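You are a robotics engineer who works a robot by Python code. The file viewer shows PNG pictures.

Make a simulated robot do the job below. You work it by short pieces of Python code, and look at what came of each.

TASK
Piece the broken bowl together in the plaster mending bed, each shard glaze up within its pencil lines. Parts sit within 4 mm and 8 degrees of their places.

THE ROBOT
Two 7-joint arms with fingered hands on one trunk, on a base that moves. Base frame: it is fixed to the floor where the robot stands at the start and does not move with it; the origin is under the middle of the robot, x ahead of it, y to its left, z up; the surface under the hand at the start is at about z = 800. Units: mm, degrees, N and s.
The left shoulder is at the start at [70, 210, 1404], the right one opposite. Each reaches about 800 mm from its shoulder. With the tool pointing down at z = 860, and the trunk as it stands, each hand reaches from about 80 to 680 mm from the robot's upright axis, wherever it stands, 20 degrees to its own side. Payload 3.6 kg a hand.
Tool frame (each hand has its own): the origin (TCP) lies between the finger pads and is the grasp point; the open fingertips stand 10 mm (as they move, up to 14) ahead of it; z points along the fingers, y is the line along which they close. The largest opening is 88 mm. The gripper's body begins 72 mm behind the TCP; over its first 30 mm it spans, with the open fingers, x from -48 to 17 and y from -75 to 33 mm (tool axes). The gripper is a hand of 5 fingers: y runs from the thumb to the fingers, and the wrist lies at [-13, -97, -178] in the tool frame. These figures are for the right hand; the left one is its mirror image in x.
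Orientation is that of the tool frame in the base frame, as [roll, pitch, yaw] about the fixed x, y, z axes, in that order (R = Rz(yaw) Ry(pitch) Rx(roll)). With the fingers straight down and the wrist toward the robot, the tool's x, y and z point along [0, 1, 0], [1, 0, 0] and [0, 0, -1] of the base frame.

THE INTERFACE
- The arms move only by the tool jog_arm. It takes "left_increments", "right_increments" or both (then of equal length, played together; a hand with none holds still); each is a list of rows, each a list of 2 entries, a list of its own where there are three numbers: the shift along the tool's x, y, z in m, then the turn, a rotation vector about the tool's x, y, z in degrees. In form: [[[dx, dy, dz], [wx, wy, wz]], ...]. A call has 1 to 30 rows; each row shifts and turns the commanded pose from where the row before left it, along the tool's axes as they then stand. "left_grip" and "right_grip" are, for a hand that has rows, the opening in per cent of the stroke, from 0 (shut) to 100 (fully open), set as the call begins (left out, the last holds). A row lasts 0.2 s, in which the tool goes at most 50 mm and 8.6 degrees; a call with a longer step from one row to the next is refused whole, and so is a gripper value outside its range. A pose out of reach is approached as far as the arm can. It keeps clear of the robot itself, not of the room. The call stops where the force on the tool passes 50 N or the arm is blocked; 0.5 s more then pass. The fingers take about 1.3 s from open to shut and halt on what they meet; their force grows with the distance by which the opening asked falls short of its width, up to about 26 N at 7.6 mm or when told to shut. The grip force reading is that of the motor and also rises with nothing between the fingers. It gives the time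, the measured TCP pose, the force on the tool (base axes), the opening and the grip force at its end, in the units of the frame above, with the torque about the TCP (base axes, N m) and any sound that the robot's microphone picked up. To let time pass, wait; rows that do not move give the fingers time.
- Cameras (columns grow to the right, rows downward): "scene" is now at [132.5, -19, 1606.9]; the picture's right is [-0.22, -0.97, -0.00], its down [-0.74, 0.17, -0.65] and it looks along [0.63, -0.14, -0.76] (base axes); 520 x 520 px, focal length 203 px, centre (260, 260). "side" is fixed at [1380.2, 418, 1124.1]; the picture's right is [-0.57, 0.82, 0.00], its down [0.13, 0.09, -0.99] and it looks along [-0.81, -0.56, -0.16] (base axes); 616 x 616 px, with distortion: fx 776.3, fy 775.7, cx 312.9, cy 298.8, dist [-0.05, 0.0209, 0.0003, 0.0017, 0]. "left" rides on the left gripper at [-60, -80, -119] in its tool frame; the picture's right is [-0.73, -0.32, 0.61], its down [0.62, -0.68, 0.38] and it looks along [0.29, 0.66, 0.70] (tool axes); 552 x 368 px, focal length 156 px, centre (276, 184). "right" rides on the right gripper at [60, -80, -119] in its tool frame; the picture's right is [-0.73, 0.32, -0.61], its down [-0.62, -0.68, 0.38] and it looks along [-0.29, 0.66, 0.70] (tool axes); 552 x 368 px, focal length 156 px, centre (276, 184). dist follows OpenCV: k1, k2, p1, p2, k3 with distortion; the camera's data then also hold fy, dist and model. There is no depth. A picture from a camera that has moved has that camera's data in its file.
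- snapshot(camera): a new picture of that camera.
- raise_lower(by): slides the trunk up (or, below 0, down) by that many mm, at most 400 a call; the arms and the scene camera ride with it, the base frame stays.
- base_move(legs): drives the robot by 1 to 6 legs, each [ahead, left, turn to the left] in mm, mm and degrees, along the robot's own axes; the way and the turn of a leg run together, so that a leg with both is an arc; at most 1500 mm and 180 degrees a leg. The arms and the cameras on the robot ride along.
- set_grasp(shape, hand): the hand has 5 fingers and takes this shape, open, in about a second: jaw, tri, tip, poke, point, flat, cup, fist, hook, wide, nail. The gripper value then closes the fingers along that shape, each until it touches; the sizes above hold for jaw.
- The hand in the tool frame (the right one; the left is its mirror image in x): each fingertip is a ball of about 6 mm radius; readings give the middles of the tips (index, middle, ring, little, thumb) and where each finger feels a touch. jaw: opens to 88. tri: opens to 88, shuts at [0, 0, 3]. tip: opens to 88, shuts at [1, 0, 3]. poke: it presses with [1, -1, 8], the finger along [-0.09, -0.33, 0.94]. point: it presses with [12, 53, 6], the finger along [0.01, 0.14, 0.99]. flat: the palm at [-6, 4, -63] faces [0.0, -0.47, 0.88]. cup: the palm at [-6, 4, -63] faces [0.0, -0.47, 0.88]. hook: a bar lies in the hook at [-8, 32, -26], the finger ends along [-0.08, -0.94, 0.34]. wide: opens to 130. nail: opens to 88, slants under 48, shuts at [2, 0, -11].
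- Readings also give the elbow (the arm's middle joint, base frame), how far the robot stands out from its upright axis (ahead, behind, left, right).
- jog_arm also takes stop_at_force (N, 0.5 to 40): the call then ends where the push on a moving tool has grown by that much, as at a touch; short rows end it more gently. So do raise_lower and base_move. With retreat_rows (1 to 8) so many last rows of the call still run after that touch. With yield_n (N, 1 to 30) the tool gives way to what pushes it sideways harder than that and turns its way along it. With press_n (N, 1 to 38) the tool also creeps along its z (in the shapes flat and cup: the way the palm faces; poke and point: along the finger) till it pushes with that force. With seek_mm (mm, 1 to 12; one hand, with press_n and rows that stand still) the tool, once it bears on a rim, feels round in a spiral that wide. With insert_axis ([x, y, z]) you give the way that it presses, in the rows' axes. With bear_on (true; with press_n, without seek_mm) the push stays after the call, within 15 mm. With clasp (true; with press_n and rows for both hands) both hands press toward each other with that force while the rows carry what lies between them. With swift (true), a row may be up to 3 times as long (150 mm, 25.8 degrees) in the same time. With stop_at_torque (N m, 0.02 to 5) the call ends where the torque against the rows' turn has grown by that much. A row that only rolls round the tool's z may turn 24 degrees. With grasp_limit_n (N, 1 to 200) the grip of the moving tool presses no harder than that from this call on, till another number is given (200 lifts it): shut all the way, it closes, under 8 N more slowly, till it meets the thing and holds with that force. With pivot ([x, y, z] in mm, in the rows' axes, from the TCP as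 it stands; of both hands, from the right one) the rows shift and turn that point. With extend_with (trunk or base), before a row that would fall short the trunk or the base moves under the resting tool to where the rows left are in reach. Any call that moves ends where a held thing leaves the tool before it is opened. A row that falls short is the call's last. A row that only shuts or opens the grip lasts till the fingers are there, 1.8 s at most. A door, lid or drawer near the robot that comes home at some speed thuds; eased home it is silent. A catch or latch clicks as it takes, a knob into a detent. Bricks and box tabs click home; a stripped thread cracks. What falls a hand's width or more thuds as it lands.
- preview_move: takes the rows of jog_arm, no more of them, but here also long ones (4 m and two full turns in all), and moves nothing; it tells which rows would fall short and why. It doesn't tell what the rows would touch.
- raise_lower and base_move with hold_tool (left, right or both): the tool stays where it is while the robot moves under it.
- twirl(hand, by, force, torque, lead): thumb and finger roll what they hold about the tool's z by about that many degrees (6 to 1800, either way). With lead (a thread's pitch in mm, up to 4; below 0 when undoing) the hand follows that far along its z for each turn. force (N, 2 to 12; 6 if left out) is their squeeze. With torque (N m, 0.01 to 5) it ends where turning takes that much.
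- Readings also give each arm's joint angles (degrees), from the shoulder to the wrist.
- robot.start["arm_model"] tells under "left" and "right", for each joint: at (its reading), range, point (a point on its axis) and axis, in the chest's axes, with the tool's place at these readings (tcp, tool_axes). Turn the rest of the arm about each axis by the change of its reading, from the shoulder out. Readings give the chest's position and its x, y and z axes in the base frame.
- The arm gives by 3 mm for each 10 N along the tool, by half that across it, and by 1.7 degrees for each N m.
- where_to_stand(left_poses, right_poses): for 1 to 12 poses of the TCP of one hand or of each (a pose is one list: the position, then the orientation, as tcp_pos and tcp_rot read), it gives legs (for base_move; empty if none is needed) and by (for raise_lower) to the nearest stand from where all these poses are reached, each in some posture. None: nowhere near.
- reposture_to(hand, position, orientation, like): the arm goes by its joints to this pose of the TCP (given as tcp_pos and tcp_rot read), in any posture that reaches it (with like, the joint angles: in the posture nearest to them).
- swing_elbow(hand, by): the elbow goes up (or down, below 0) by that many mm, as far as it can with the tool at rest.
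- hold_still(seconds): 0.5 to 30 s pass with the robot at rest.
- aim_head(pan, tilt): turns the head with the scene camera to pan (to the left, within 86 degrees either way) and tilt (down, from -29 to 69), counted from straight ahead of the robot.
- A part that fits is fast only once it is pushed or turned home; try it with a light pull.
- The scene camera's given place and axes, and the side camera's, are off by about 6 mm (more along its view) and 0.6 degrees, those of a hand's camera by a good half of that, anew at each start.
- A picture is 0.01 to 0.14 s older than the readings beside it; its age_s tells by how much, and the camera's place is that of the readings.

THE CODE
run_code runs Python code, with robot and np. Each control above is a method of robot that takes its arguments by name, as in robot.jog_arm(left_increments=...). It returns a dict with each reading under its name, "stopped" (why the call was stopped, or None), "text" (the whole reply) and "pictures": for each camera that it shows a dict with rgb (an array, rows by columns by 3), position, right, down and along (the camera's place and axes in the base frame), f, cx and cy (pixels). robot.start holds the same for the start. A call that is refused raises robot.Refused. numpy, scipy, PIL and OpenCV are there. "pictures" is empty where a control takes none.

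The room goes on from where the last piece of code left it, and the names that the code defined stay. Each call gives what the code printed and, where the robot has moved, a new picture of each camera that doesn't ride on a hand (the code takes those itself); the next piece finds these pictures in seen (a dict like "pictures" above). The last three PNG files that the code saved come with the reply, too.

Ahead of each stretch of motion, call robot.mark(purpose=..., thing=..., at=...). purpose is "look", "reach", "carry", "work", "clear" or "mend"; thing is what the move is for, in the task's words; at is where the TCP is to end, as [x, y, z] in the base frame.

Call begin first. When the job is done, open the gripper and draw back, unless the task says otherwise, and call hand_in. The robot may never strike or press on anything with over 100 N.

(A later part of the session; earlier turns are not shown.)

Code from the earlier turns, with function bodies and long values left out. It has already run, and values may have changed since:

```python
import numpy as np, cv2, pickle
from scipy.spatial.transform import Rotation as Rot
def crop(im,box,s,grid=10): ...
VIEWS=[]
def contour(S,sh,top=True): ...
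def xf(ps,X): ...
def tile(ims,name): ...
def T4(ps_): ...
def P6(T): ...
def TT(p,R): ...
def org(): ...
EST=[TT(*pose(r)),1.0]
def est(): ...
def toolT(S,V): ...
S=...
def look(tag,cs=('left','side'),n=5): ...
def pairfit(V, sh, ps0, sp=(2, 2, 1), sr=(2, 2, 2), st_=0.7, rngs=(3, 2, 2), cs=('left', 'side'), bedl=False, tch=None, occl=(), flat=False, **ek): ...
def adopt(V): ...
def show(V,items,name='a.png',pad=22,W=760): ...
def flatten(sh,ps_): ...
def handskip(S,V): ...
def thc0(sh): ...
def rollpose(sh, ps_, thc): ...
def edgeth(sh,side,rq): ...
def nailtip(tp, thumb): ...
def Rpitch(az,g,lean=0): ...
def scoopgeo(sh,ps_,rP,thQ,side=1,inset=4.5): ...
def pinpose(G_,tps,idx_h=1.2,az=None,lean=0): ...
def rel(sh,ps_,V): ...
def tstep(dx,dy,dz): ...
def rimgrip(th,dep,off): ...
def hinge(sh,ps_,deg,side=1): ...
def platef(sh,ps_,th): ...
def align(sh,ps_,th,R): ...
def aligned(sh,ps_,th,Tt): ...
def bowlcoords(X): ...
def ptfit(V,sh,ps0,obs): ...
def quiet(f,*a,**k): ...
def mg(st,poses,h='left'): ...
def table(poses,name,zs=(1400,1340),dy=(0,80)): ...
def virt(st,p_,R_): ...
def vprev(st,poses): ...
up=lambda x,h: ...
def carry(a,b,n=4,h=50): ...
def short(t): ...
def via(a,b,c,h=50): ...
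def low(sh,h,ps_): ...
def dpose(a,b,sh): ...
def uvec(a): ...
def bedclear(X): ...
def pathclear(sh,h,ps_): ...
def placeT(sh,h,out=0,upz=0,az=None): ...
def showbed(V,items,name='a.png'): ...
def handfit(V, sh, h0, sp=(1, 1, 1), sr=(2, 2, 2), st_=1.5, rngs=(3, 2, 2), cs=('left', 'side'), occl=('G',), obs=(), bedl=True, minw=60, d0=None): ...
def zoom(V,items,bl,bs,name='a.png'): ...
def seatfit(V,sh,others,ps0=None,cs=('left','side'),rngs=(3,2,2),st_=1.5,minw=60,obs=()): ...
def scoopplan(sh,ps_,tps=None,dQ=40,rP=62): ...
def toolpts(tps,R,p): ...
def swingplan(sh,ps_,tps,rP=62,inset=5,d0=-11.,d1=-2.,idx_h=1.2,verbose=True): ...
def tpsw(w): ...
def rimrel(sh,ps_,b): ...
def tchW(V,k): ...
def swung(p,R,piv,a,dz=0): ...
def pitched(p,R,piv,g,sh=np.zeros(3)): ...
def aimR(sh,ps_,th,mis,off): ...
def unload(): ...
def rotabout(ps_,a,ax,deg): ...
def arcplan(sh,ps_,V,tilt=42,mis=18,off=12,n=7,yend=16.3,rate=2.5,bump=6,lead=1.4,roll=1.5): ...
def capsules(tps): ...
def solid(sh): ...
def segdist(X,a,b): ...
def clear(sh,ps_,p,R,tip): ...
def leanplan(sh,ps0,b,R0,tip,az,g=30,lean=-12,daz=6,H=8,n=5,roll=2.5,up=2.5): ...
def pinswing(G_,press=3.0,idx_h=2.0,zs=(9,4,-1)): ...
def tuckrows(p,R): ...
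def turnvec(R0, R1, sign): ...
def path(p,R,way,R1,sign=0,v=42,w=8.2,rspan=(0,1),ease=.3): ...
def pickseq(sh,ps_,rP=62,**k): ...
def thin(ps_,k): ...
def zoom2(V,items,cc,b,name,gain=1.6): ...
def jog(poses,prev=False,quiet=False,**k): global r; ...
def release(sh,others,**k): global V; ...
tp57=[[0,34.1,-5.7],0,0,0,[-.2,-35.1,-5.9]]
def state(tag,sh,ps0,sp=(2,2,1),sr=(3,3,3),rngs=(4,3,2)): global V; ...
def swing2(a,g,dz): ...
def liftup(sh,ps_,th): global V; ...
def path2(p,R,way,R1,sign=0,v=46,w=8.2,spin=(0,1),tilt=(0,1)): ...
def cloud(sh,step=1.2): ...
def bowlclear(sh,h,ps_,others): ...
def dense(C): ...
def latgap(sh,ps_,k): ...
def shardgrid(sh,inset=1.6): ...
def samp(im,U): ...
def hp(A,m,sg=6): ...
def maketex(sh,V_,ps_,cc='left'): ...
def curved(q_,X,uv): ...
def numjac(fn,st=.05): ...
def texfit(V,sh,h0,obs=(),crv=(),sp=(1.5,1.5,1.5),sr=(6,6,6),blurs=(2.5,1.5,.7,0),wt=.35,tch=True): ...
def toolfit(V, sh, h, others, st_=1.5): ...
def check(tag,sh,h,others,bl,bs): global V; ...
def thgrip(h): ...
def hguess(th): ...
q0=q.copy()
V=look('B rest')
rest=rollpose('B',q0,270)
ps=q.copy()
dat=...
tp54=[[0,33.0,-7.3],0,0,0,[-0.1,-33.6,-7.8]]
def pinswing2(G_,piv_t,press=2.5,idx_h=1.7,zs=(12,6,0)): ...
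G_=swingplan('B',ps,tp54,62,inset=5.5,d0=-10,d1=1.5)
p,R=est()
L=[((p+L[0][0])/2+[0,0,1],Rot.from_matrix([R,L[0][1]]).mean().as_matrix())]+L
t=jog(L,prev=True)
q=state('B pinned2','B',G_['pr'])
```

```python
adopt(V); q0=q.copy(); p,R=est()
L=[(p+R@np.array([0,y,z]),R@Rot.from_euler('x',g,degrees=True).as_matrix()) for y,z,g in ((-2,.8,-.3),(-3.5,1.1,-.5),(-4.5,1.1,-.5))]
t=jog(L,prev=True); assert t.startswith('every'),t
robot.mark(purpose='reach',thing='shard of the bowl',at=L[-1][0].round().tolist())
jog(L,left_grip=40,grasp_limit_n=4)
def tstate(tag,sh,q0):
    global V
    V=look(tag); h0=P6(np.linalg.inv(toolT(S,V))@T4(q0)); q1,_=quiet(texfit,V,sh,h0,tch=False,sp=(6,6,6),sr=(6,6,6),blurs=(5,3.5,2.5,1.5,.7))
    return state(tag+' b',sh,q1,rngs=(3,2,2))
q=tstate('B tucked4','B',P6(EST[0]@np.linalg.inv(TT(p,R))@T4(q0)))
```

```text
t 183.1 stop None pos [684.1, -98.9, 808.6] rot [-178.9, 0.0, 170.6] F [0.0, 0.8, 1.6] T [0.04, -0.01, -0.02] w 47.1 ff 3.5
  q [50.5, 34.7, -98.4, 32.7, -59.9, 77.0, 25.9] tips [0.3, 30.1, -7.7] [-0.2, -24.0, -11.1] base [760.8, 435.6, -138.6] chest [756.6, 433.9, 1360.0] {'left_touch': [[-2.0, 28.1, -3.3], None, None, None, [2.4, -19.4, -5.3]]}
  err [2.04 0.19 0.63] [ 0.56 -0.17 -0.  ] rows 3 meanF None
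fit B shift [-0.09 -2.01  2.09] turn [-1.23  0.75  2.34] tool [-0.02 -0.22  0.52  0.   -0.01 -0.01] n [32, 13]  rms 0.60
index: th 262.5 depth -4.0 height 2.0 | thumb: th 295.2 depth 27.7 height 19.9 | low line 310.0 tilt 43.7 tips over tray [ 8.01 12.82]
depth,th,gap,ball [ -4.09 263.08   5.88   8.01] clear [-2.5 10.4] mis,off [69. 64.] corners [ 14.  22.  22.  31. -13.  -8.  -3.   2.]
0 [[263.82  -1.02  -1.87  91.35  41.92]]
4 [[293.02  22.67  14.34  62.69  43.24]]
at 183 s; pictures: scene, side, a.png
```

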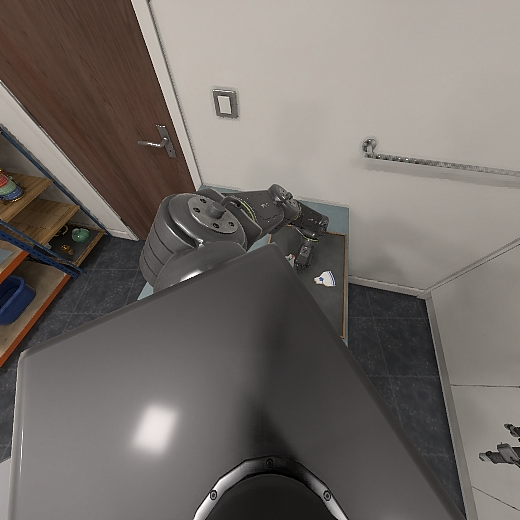

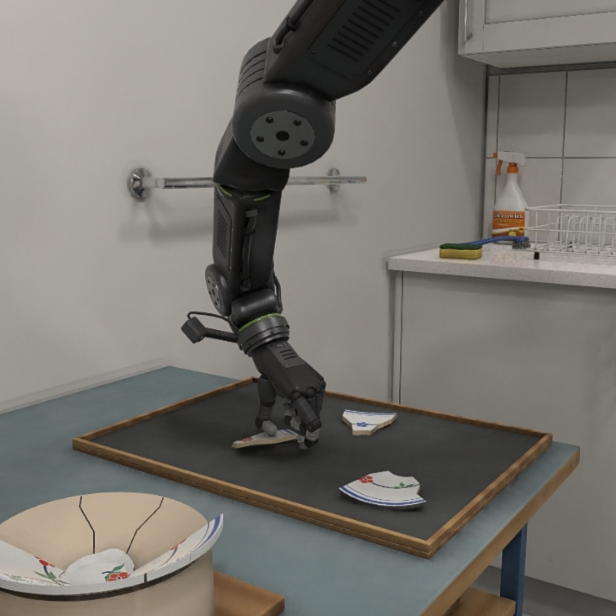

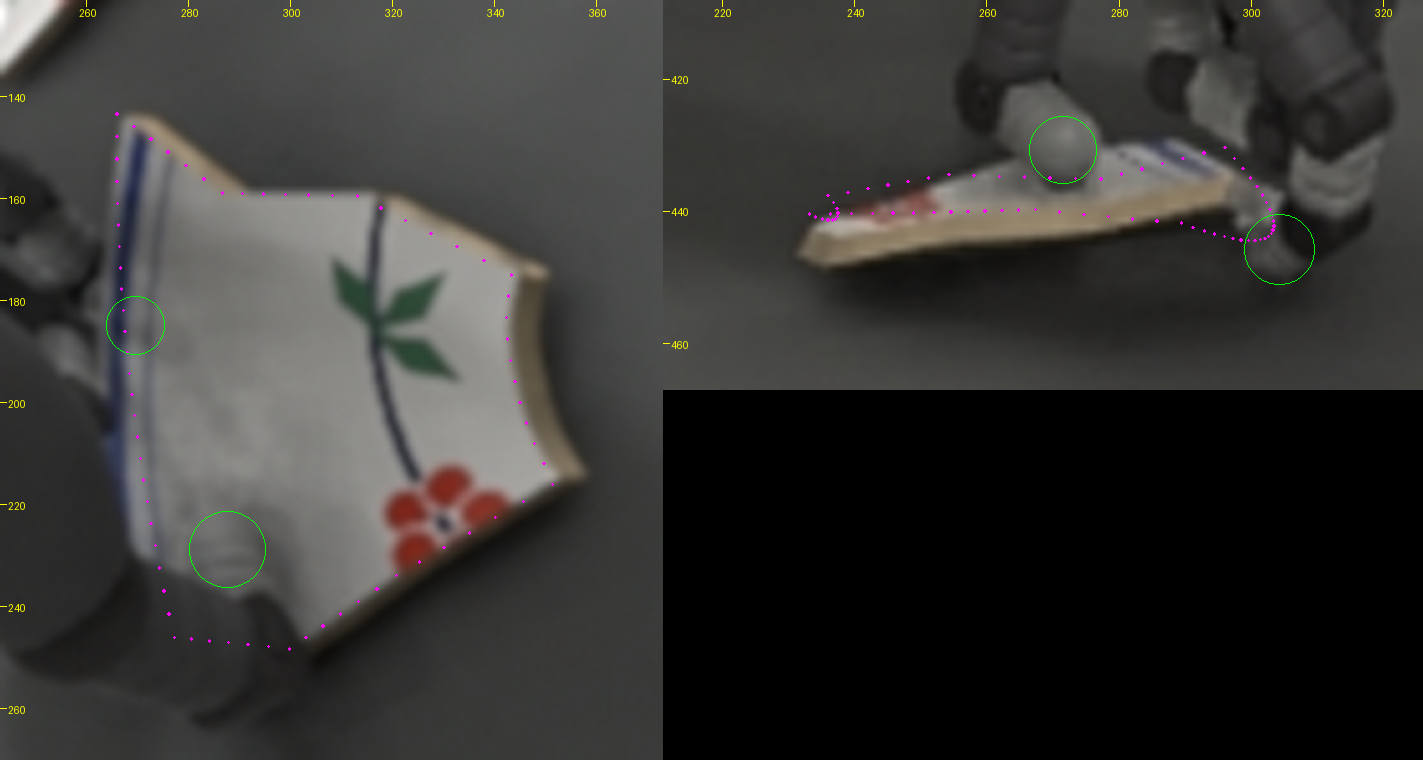

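```python
qa=ptfit(V,'B',q0,[('left','Rr',(266.8,144.4)),('left','Ri',(345,175.5)),('left','Li',(352,215.5)),('left','Lib',(357.5,214.3)),('side','Lib',(231.3,446.3)),('side','Rr',(297,434.5))])
q=state('B tucked5','B',qa,rngs=(2,2,2),sp=(1,1,1),sr=(1.5,1.5,1.5))
ims=[]
for i in (-4,-1):
    v=VIEWS[i]; print(v['tag']); ims.append(crop(v['side']['rgb']*1.6,(225,405,330,465),8))
tile(ims,'b.png')
```

```text
pt res [ 1.01  0.43 -0.21 -0.3  -0.31 -0.5   0.06  0.5  -0.1   0.18  0.09 -0.82]
fit B shift [-0.11  1.05 -0.62] turn [-0.14 -1.62 -0.67] tool [-0.29  0.28 -0.13  0.    0.    0.  ] n [30, 23]  rms 0.52
index: th 260.8 depth -2.3 height -3.8 | thumb: th 294.3 depth 25.8 height 12.0 | low line 300.3 tilt 31.9 tips over tray [ 7.35 12.14]
depth,th,gap,ball [ -2.67 259.82  11.21   7.35] clear [-1.2  5.2] mis,off [70. 53.] corners [ 8. 15. 17. 27. -0.  0.  0.  0.]
0 [[261.61   1.28  -7.62  92.43  35.82]]
4 [[291.51  22.08   5.86  67.65  36.35]]
B pinned2
B tucked5
at 183 s; pictures: a.png, b.png
```

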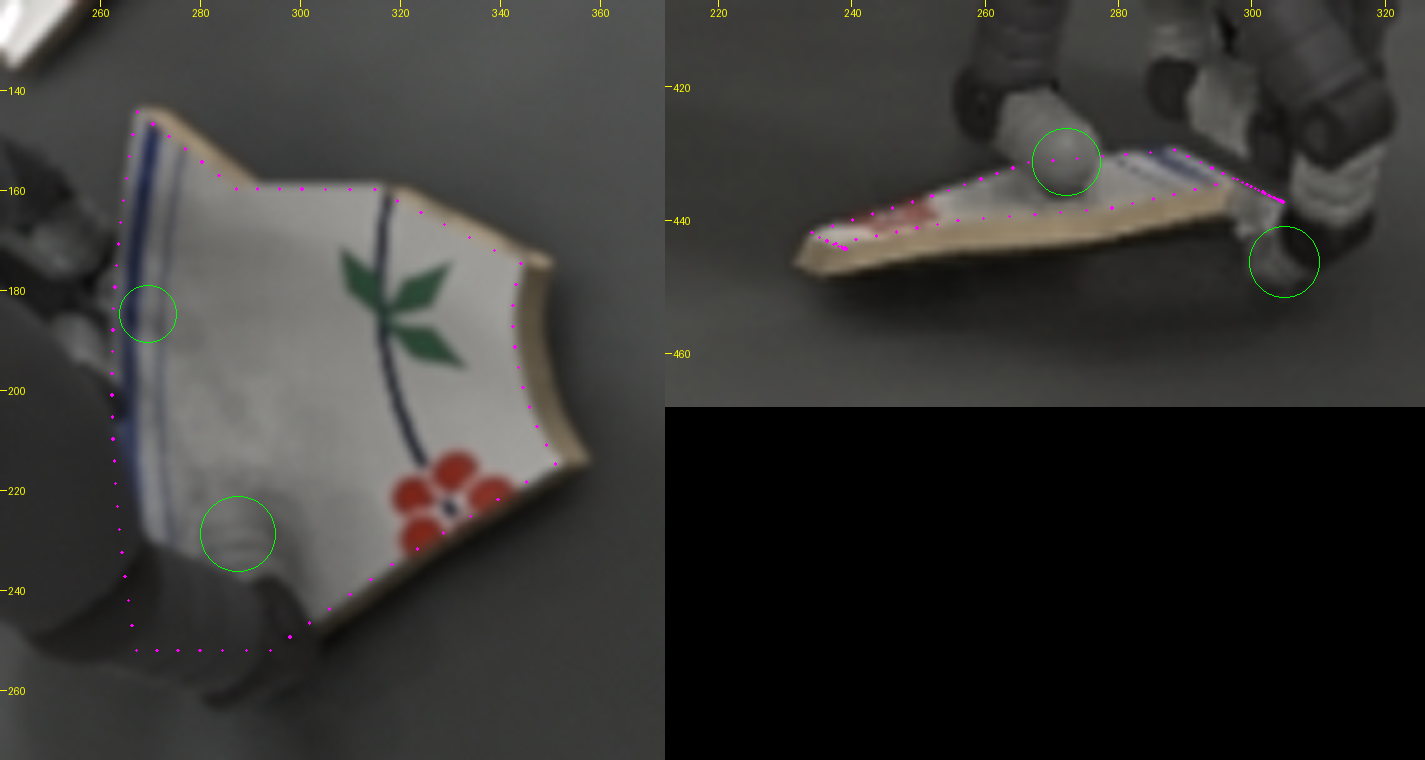

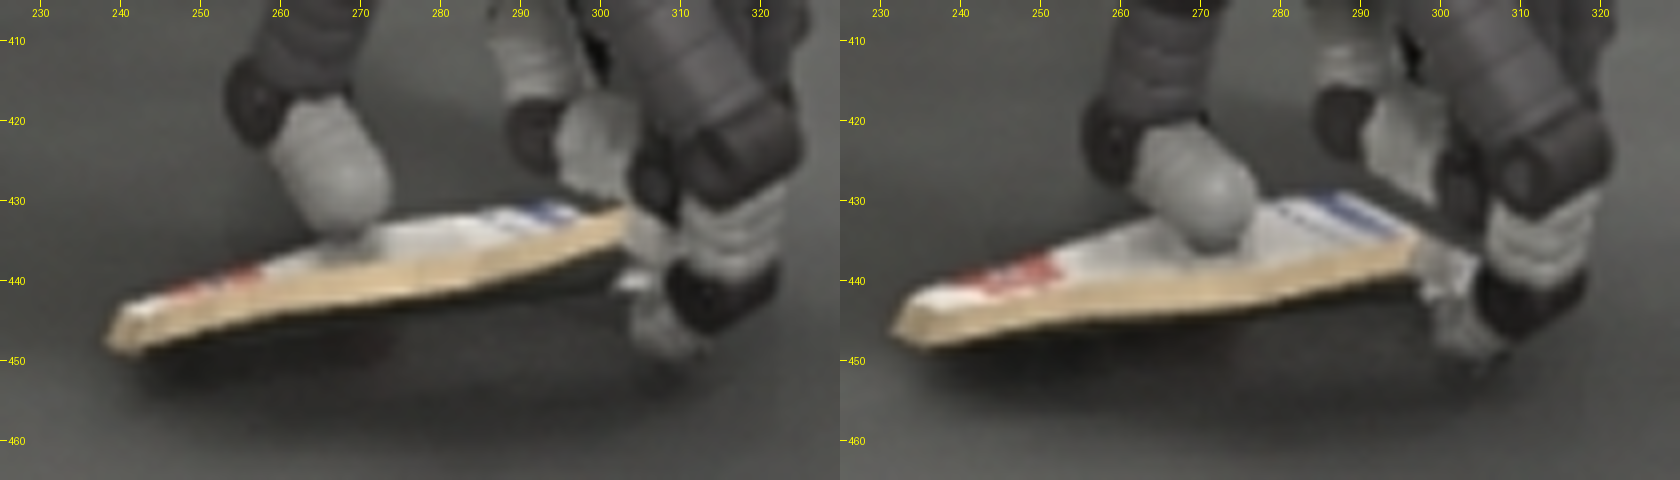

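```python
adopt(V); q0=q.copy(); p,R=est()
L=[(p+R@np.array([0,y,z]),R@Rot.from_euler('x',g,degrees=True).as_matrix()) for y,z,g in ((2,-.6,.3),(3.5,-.2,.5))]
t=jog(L,prev=True); assert t.startswith('every'),t
robot.mark(purpose='mend',thing='shard of the bowl',at=L[-1][0].round().tolist())
jog(L,left_grip=60.5,grasp_limit_n=200)
q=state('B pinned3','B',q0,sp=(3,3,1),rngs=(6,4,3,2))
```

```text
t 184.4 stop None pos [683.9, -93.8, 809.3] rot [-177.8, -0.3, 170.6] F [0.4, 2.2, 10.0] T [-0.33, 0.06, -0.03] w 52.3 ff 0.1
  q [51.0, 37.2, -98.8, 38.3, -60.8, 74.5, 28.5] tips [-0.2, 31.8, -7.1] [0.3, -33.5, -9.3] base [760.9, 435.7, -138.6] chest [758.1, 435.3, 1360.8] {'left_touch': [None, None, None, None, [3.1, -30.9, -1.2]]}
  err [1.36 0.9  1.36] [-0.19  0.25 -0.01] rows 2 meanF None
fit B shift [-0.2  -1.09 -0.8 ] turn [-1.6   0.55  0.14] tool [-0.52  0.67  0.9   0.01 -0.   -0.  ] n [32, 34]  rms 0.52
index: th 257.5 depth -7.4 height -4.0 | thumb: th 298.2 depth 25.9 height 12.3 | low line 297.1 tilt 31.9 tips over tray [ 7.71 12.21]
depth,th,gap,ball [ -7.77 256.97  11.     7.71] clear [2.8 7.8] mis,off [70. 52.] corners [ 7. 14. 16. 25. -0.  1.  0.  0.]
4 [[296.75  22.61   4.12  68.11  34.58]]
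at 184 s; pictures: scene, side, a.png
```

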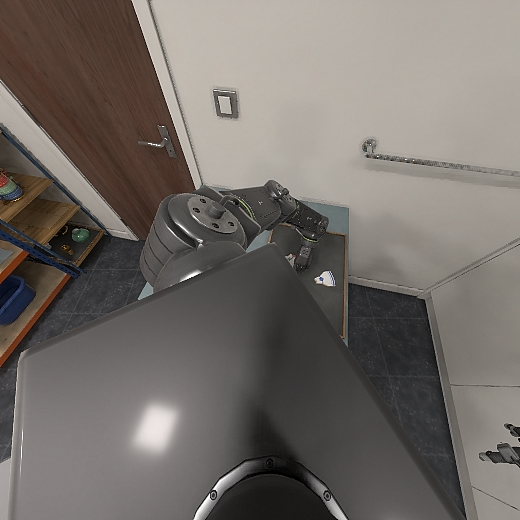

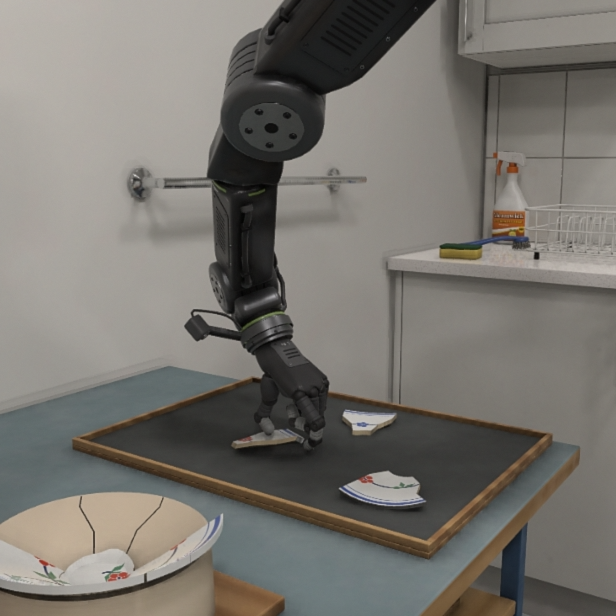

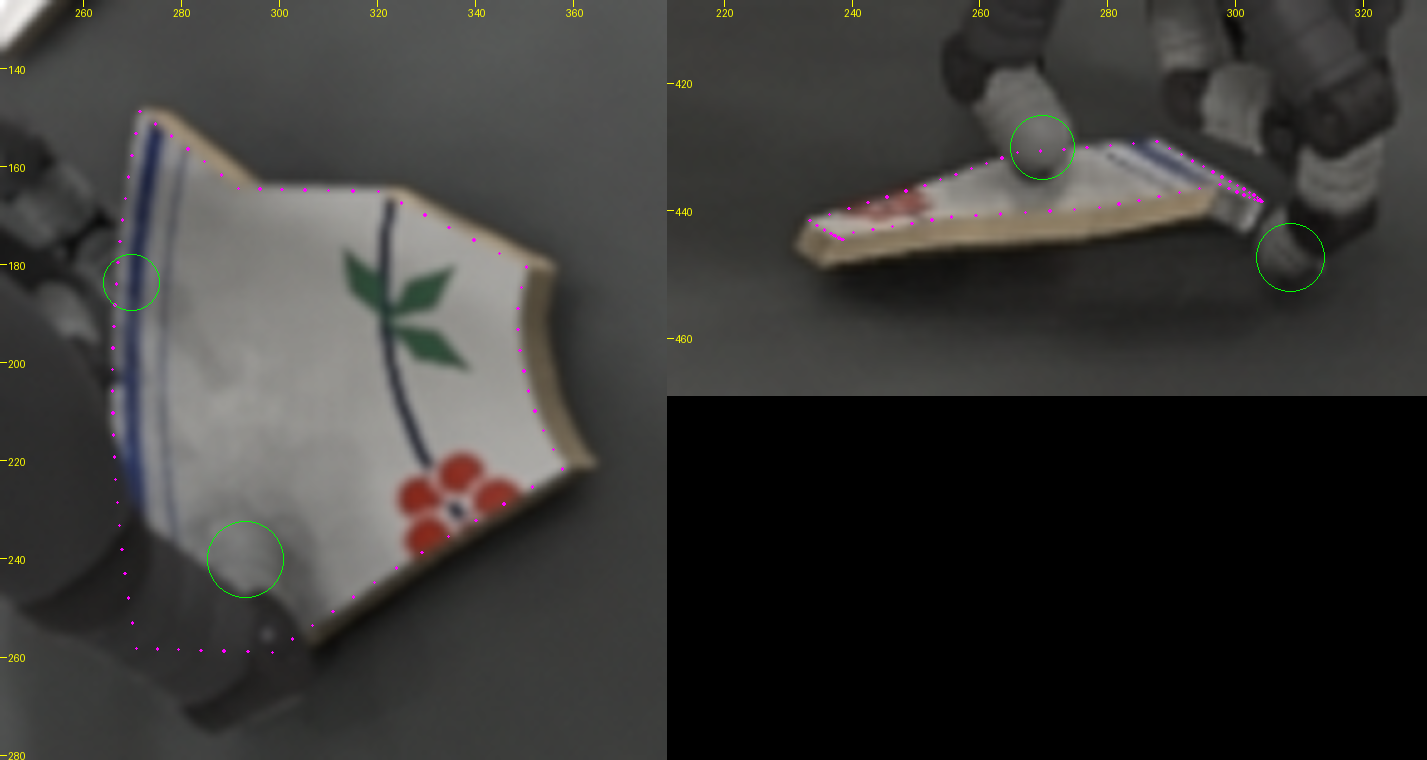

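```python
adopt(V); q0=q.copy(); p,R=est(); piv=p+R@np.array([3.1,-30.9,-1.2]); tip=np.array([0,32.1,-7.9])
for da in range(0,-24,-2):
    p_,R_=swung(p,R,piv,da,0); b=p_+R_@tip; print(da,rimrel('B',q0,b).round(1),np.round(clear('B',q0,p_,R_,tip),1))
print(jog([swung(p,R,piv,-16,0)],prev=True))
```

```text
0 [ -8.1 256.6  11.2   8.5] [2.9 7.8]
-2 [ -6.6 255.7  11.7   8.5] [1.6 6.9]
-4 [ -5.  254.9  12.1   8.5] [0.5 6. ]
-6 [ -3.4 253.7  12.8   8.5] [-0.4  5.1]
-8 [ -1.8 252.9  13.3   8.5] [-0.8  4. ]
-10 [ -0.2 251.7  14.    8.5] [-1.   2.9]
-12 [  1.6 250.9  14.5   8.5] [-1.1  1.8]
-14 [  3.3 249.6  15.2   8.5] [-1.2  0.5]
-16 [  5.  248.8  15.7   8.5] [-1.2 -0.8]
-18 [  6.8 247.6  16.5   8.5] [-1.2 -2.1]
-20 [  8.6 246.8  17.    8.5] [-0.9 -3. ]
-22 [ 10.4 246.   17.5   8.5] [-0.6 -3.4]
every row is in reach
left fingertips at the last pose, as now bent (base frame): [[706.0, -69.0, 813.0], [685.0, -96.0, 847.0], [671.0, -93.0, 853.0], [661.0, -89.0, 859.0], [677.0, -128.0, 817.0]]
at 184 s; pictures: scene, side
```

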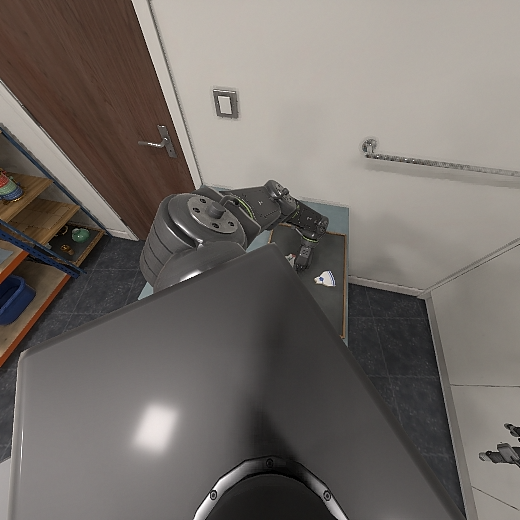

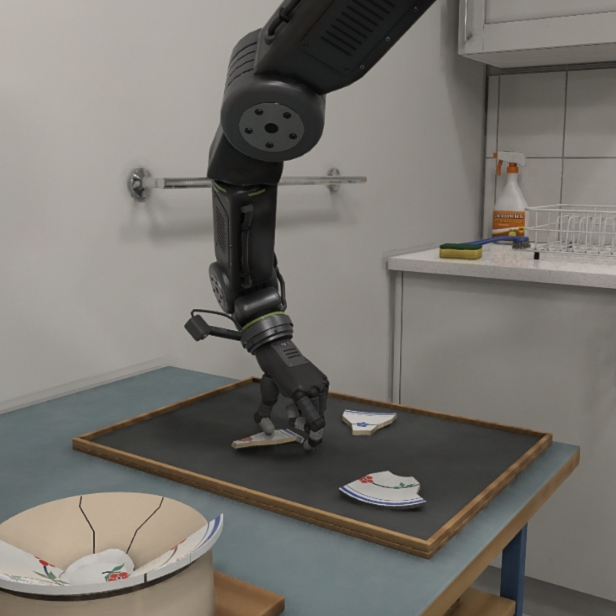

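```python
L=[swung(p,R,piv,a,0) for a in (-3,-6.5,-9.5,-12,-14)]
robot.mark(purpose='reach',thing='shard of the bowl',at=L[-1][0].round().tolist())
jog(L,stop_at_force=8)
q=state('B swung3','B',q0,sp=(3,3,1),rngs=(6,4,3,2))
```

```text
t 186.0 stop None pos [689.3, -99.1, 808.6] rot [-177.8, -0.1, 156.8] F [-0.6, -0.7, 8.7] T [-0.34, 0.18, 0.03] w 52.9 ff 0.0
  q [52.5, 35.7, -101.8, 38.3, -66.1, 76.9, 20.2] tips [-0.2, 33.2, -8.6] [-1.2, -35.2, -8.5] base [760.8, 435.6, -138.6] chest [758.2, 435.2, 1359.8] {'left_touch': [[0.2, 34.8, -17.0], None, None, None, [3.7, -32.7, -0.9]]}
  err [ 0.04 -2.42 -0.53] [-0.17  0.05  0.18] rows 5 meanF None
fit B shift [ 0.27 -1.    0.85] turn [ 1.34 -1.01 -1.27] tool [-0.21  0.17 -0.13  0.   -0.    0.  ] n [23, 20]  rms 0.53
index: th 251.7 depth 2.4 height -7.1 | thumb: th 300.2 depth 26.8 height 11.5 | low line 300.2 tilt 32.4 tips over tray [ 9.04 11.42]
depth,th,gap,ball [  1.25 249.64  17.1    9.04] clear [ 1.2 -0.3] mis,off [64. 56.] corners [ 8. 15. 18. 27. -0.  0.  0.  1.]
0 [[248.86  -0.3   -0.31  89.92  42.86]]
4 [[298.22  21.9    3.85  68.85  34.73]]
at 186 s; pictures: scene, side, a.png
```

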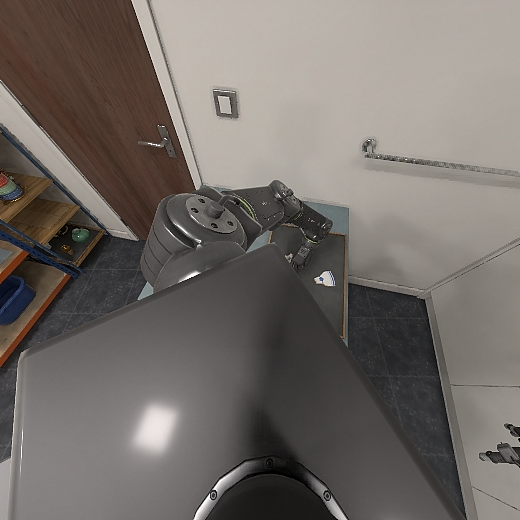

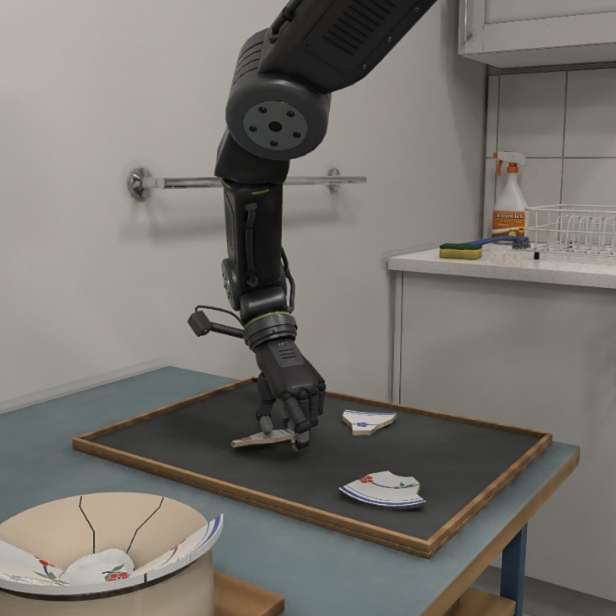

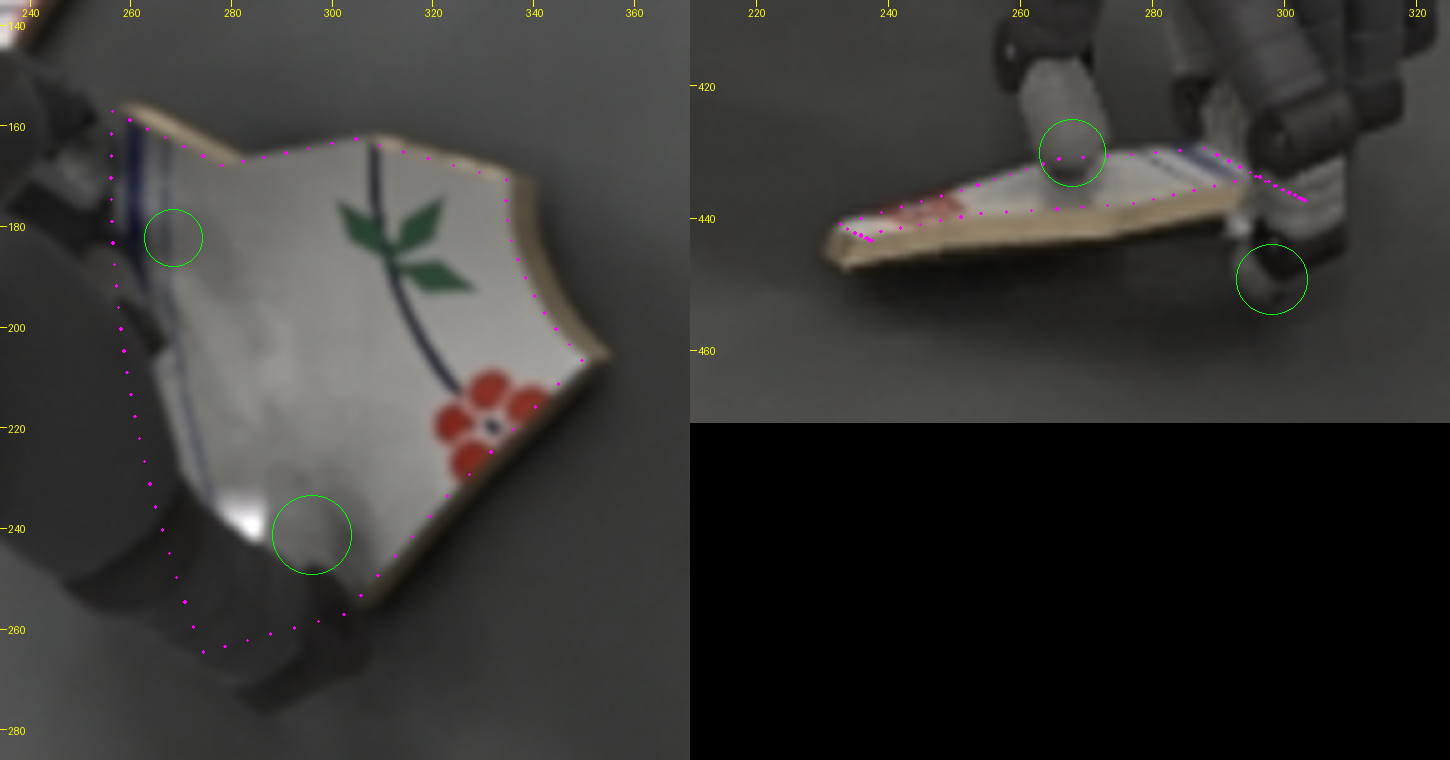

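```python
adopt(V); q0=q.copy(); p,R=est()
L=[(p+R@np.array([0,y,z]),R) for y,z in ((-1,.1),(-2,.3),(-2.5,.3))]
robot.mark(purpose='reach',thing='shard of the bowl',at=L[-1][0].round().tolist())
jog(L,left_grip=45,grasp_limit_n=4)
q=state('B tucked6','B',P6(TT(R@[0,-4,0],np.eye(3))@T4(q0)),sp=(3,3,1),rngs=(6,4,3,2))
```

```text
t 187.3 stop None pos [689.1, -100.6, 807.0] rot [-178.3, 0.0, 156.7] F [-0.5, -1.0, 3.5] T [-0.1, 0.08, 0.0] w 44.6 ff 3.6
  q [52.0, 34.0, -101.6, 34.8, -65.6, 78.1, 18.5] tips [-0.6, 28.7, -10.2] [-0.1, -27.3, -11.6] base [760.8, 435.6, -138.6] chest [756.3, 434.2, 1360.2] {'left_touch': [[0.8, 34.2, -18.1], [9.1, 25.9, -19.0], None, None, [1.6, -23.5, -5.9]]}
  err [ 0.96 -1.33 -1.85] [ 0.3  -0.25  0.04] rows 3 meanF None
fit B shift [2.1  2.88 0.63] turn [ 0.71  0.06 -1.52] tool [-0.22  0.12 -0.54  0.    0.    0.  ] n [23, 17]  rms 0.54
index: th 255.4 depth 5.5 height -4.8 | thumb: th 294.9 depth 25.5 height 12.4 | low line 301.4 tilt 32.0 tips over tray [ 9.67 13.02]
depth,th,gap,ball [  4.73 253.71  15.83   9.67] clear [-0.8 -1.3] mis,off [65. 57.] corners [ 9. 16. 19. 28.  0.  1.  1.  1.]
0 [[251.43  -0.2    0.1   89.62  43.16]]
1 [[258.06  -2.04   5.5   88.35  48.72]]
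4 [[292.19  23.53   6.3   66.17  35.96]]
at 187 s; pictures: scene, side, a.png
```

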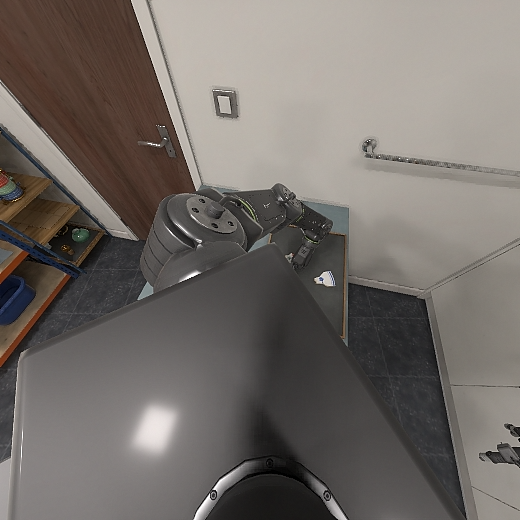

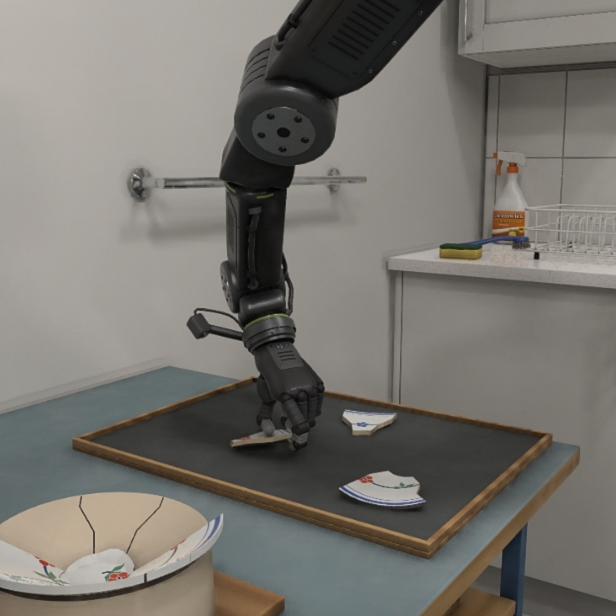

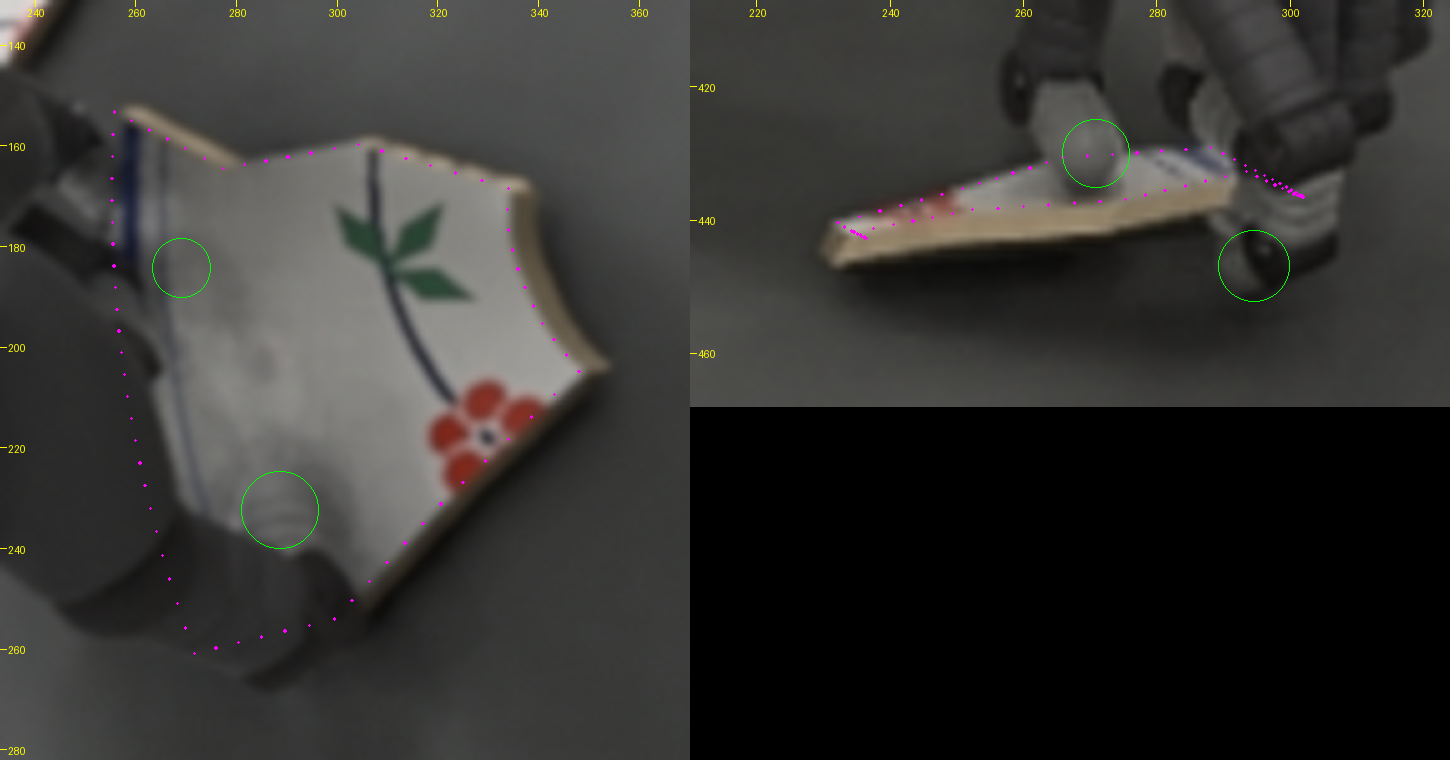

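```python
adopt(V); q0=q.copy(); p,R=est(); tip=np.array([-0.3,28.8,-10.3]); ball=p+R@tip
az=np.degrees(np.arctan2(R[1,1],R[0,1])); print(az)
L,q1=leanplan('B',q0,ball,R,tip,az,g=33,lean=-15,daz=7,H=7,n=6,roll=3,up=.5)
unload()
t=jog(L,prev=True); assert t.startswith('every'),t
robot.mark(purpose='reach',thing='shard of the bowl',at=L[-1][0].round().tolist())
T0=TT(p,R)
jog(L,left_grip=53,grasp_limit_n=4)
V=look('B lean'); show(V,[xf(q1,contour(S,'B'))],pad=35)
```

```text
66.68181304710433
tilt 30 mis,off [30. 35.] ball 17.908678363240142 knuckles [24.06 27.82 34.76]
t 189.1 stop None pos [692.4, -107.5, 832.2] rot [-146.1, 12.7, 171.9] F [-0.1, -0.3, -0.8] T [-0.01, 0.01, -0.02] w 46.4 ff 0.1
  q [62.7, 47.5, -115.3, 78.7, -102.7, 55.7, 82.0] tips [0.5, 31.2, -9.8] [-1.4, -29.2, -11.6] base [760.8, 435.6, -138.6] chest [756.4, 434.0, 1360.2] {'left_touch': [[0.7, 27.2, -12.2], [6.8, 26.5, -20.4], None, None, None]}
  err [ 0.43 -1.46 -0.39] [-0.01 -0.16 -0.08] rows 6 meanF None
at 189 s; pictures: scene, side, a.png
```

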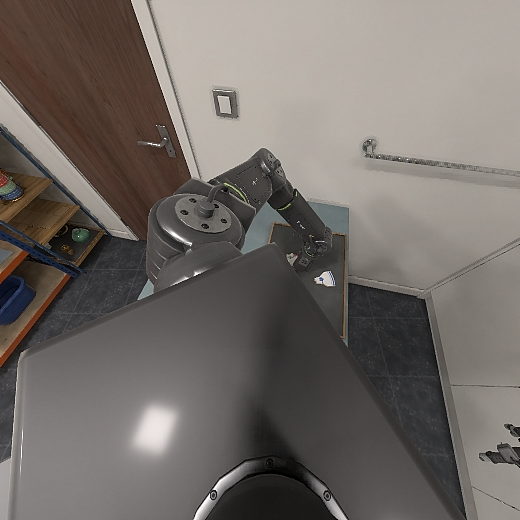

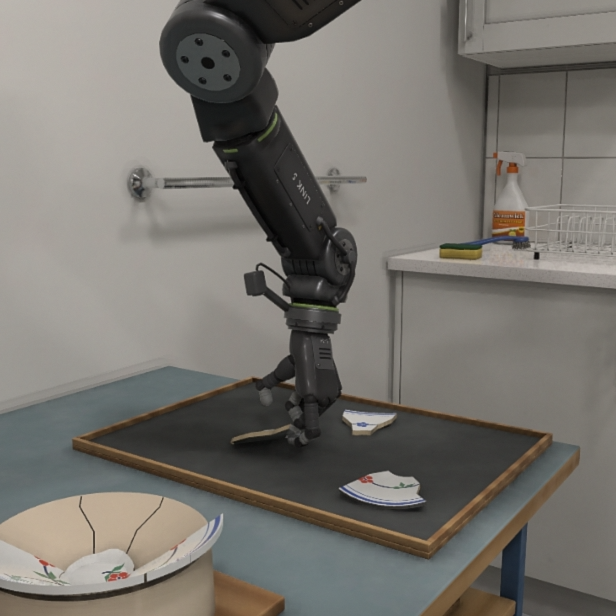

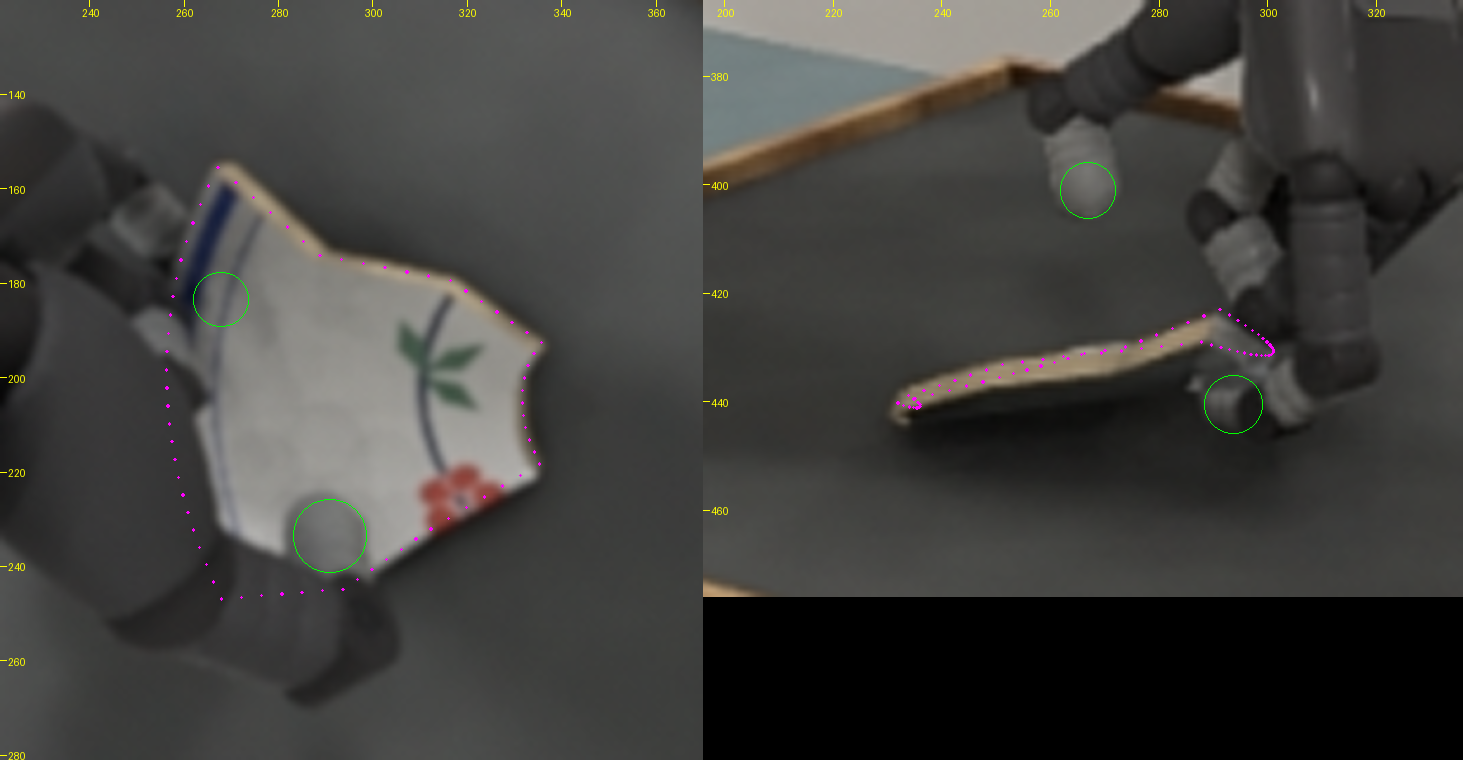

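```python
q=state('B lean b','B',q1,rngs=(3,2,2)); print(np.degrees(np.arccos(platef('B',q,255)[2][2])))
```

```text
fit B shift [-2.41 -0.24 -0.15] turn [ 0.36 -0.14 -0.9 ] tool [ 0.18  0.03  0.07 -0.   -0.    0.  ] n [22, 0]  rms 0.31
index: th 256.0 depth 7.1 height -5.6 | thumb: th 274.1 depth 32.2 height 46.4 | low line 315.1 tilt 32.8 tips over tray [15.99 50.72]
depth,th,gap,ball [  5.58 253.3   24.28  15.99] clear [ 0.  -2.6] mis,off [30. 33.] corners [11. 21. 26. 38. -0. -1. -0.  0.]
0 [[255.95   7.13  -0.92  83.93  38.43]]
1 [[256.63  -1.71   4.15  88.78  47.4 ]]
31.046706830966773
at 189 s; pictures: a.png
```

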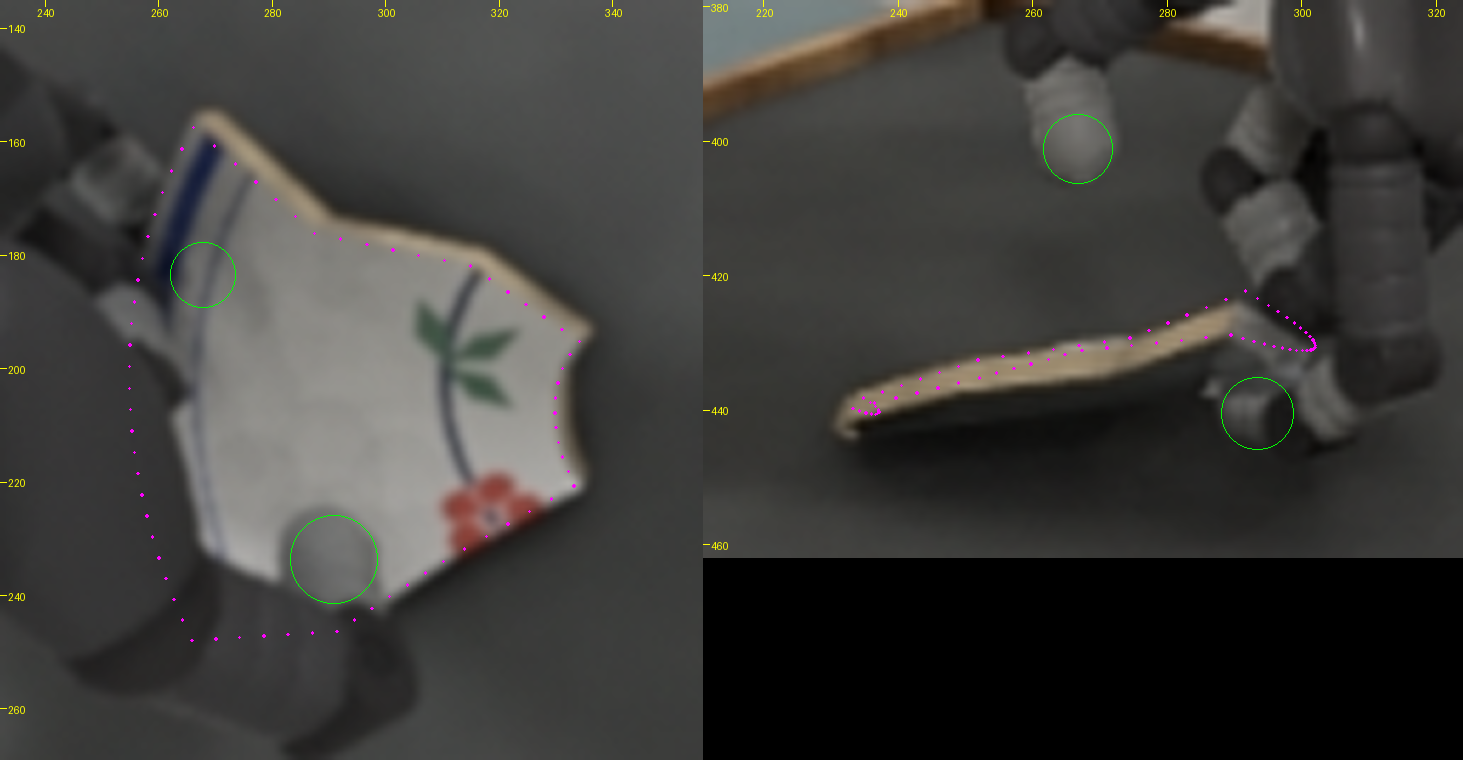

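```python
q0=P6(T4(q)); p,R=est()
L=[(p+R@np.array([0,y,0])+[0,0,u],R) for y,u in ((2,.5),(4,1),(6,1.5),(8,2),(9.6,2.5),(11,3),(12.2,3.3),(13,3.5),(13,3.5),(13,3.5),(13,3.5))]
t=jog(L,prev=True); assert t.startswith('every'),t
robot.mark(purpose='reach',thing='shard of the bowl',at=L[-1][0].round().tolist())
jog(L,left_grip=0,grasp_limit_n=7)
V=look('B closed'); show(V,[xf(q0,contour(S,'B'))],pad=35)
```

```text
t 192.0 stop None pos [695.4, -98.8, 827.9] rot [-146.3, 12.8, 171.9] F [-0.6, -0.7, -0.7] T [-0.04, -0.01, -0.02] w 11.0 ff 7.2
  q [63.3, 47.4, -117.6, 80.7, -103.4, 54.5, 84.5] tips [-3.6, 11.3, -12.6] [-2.8, -6.7, -13.4] base [760.8, 435.6, -138.6] chest [756.5, 434.0, 1359.8] {'left_touch': [[-3.8, 6.5, -14.1], None, None, None, [1.1, -1.6, -7.6]]}
  err [ 0.42 -2.32 -0.98] [ 0.14 -0.24 -0.01] rows 11 meanF [-0.3, 0.31, -0.13]
at 192 s; pictures: scene, side, a.png
```

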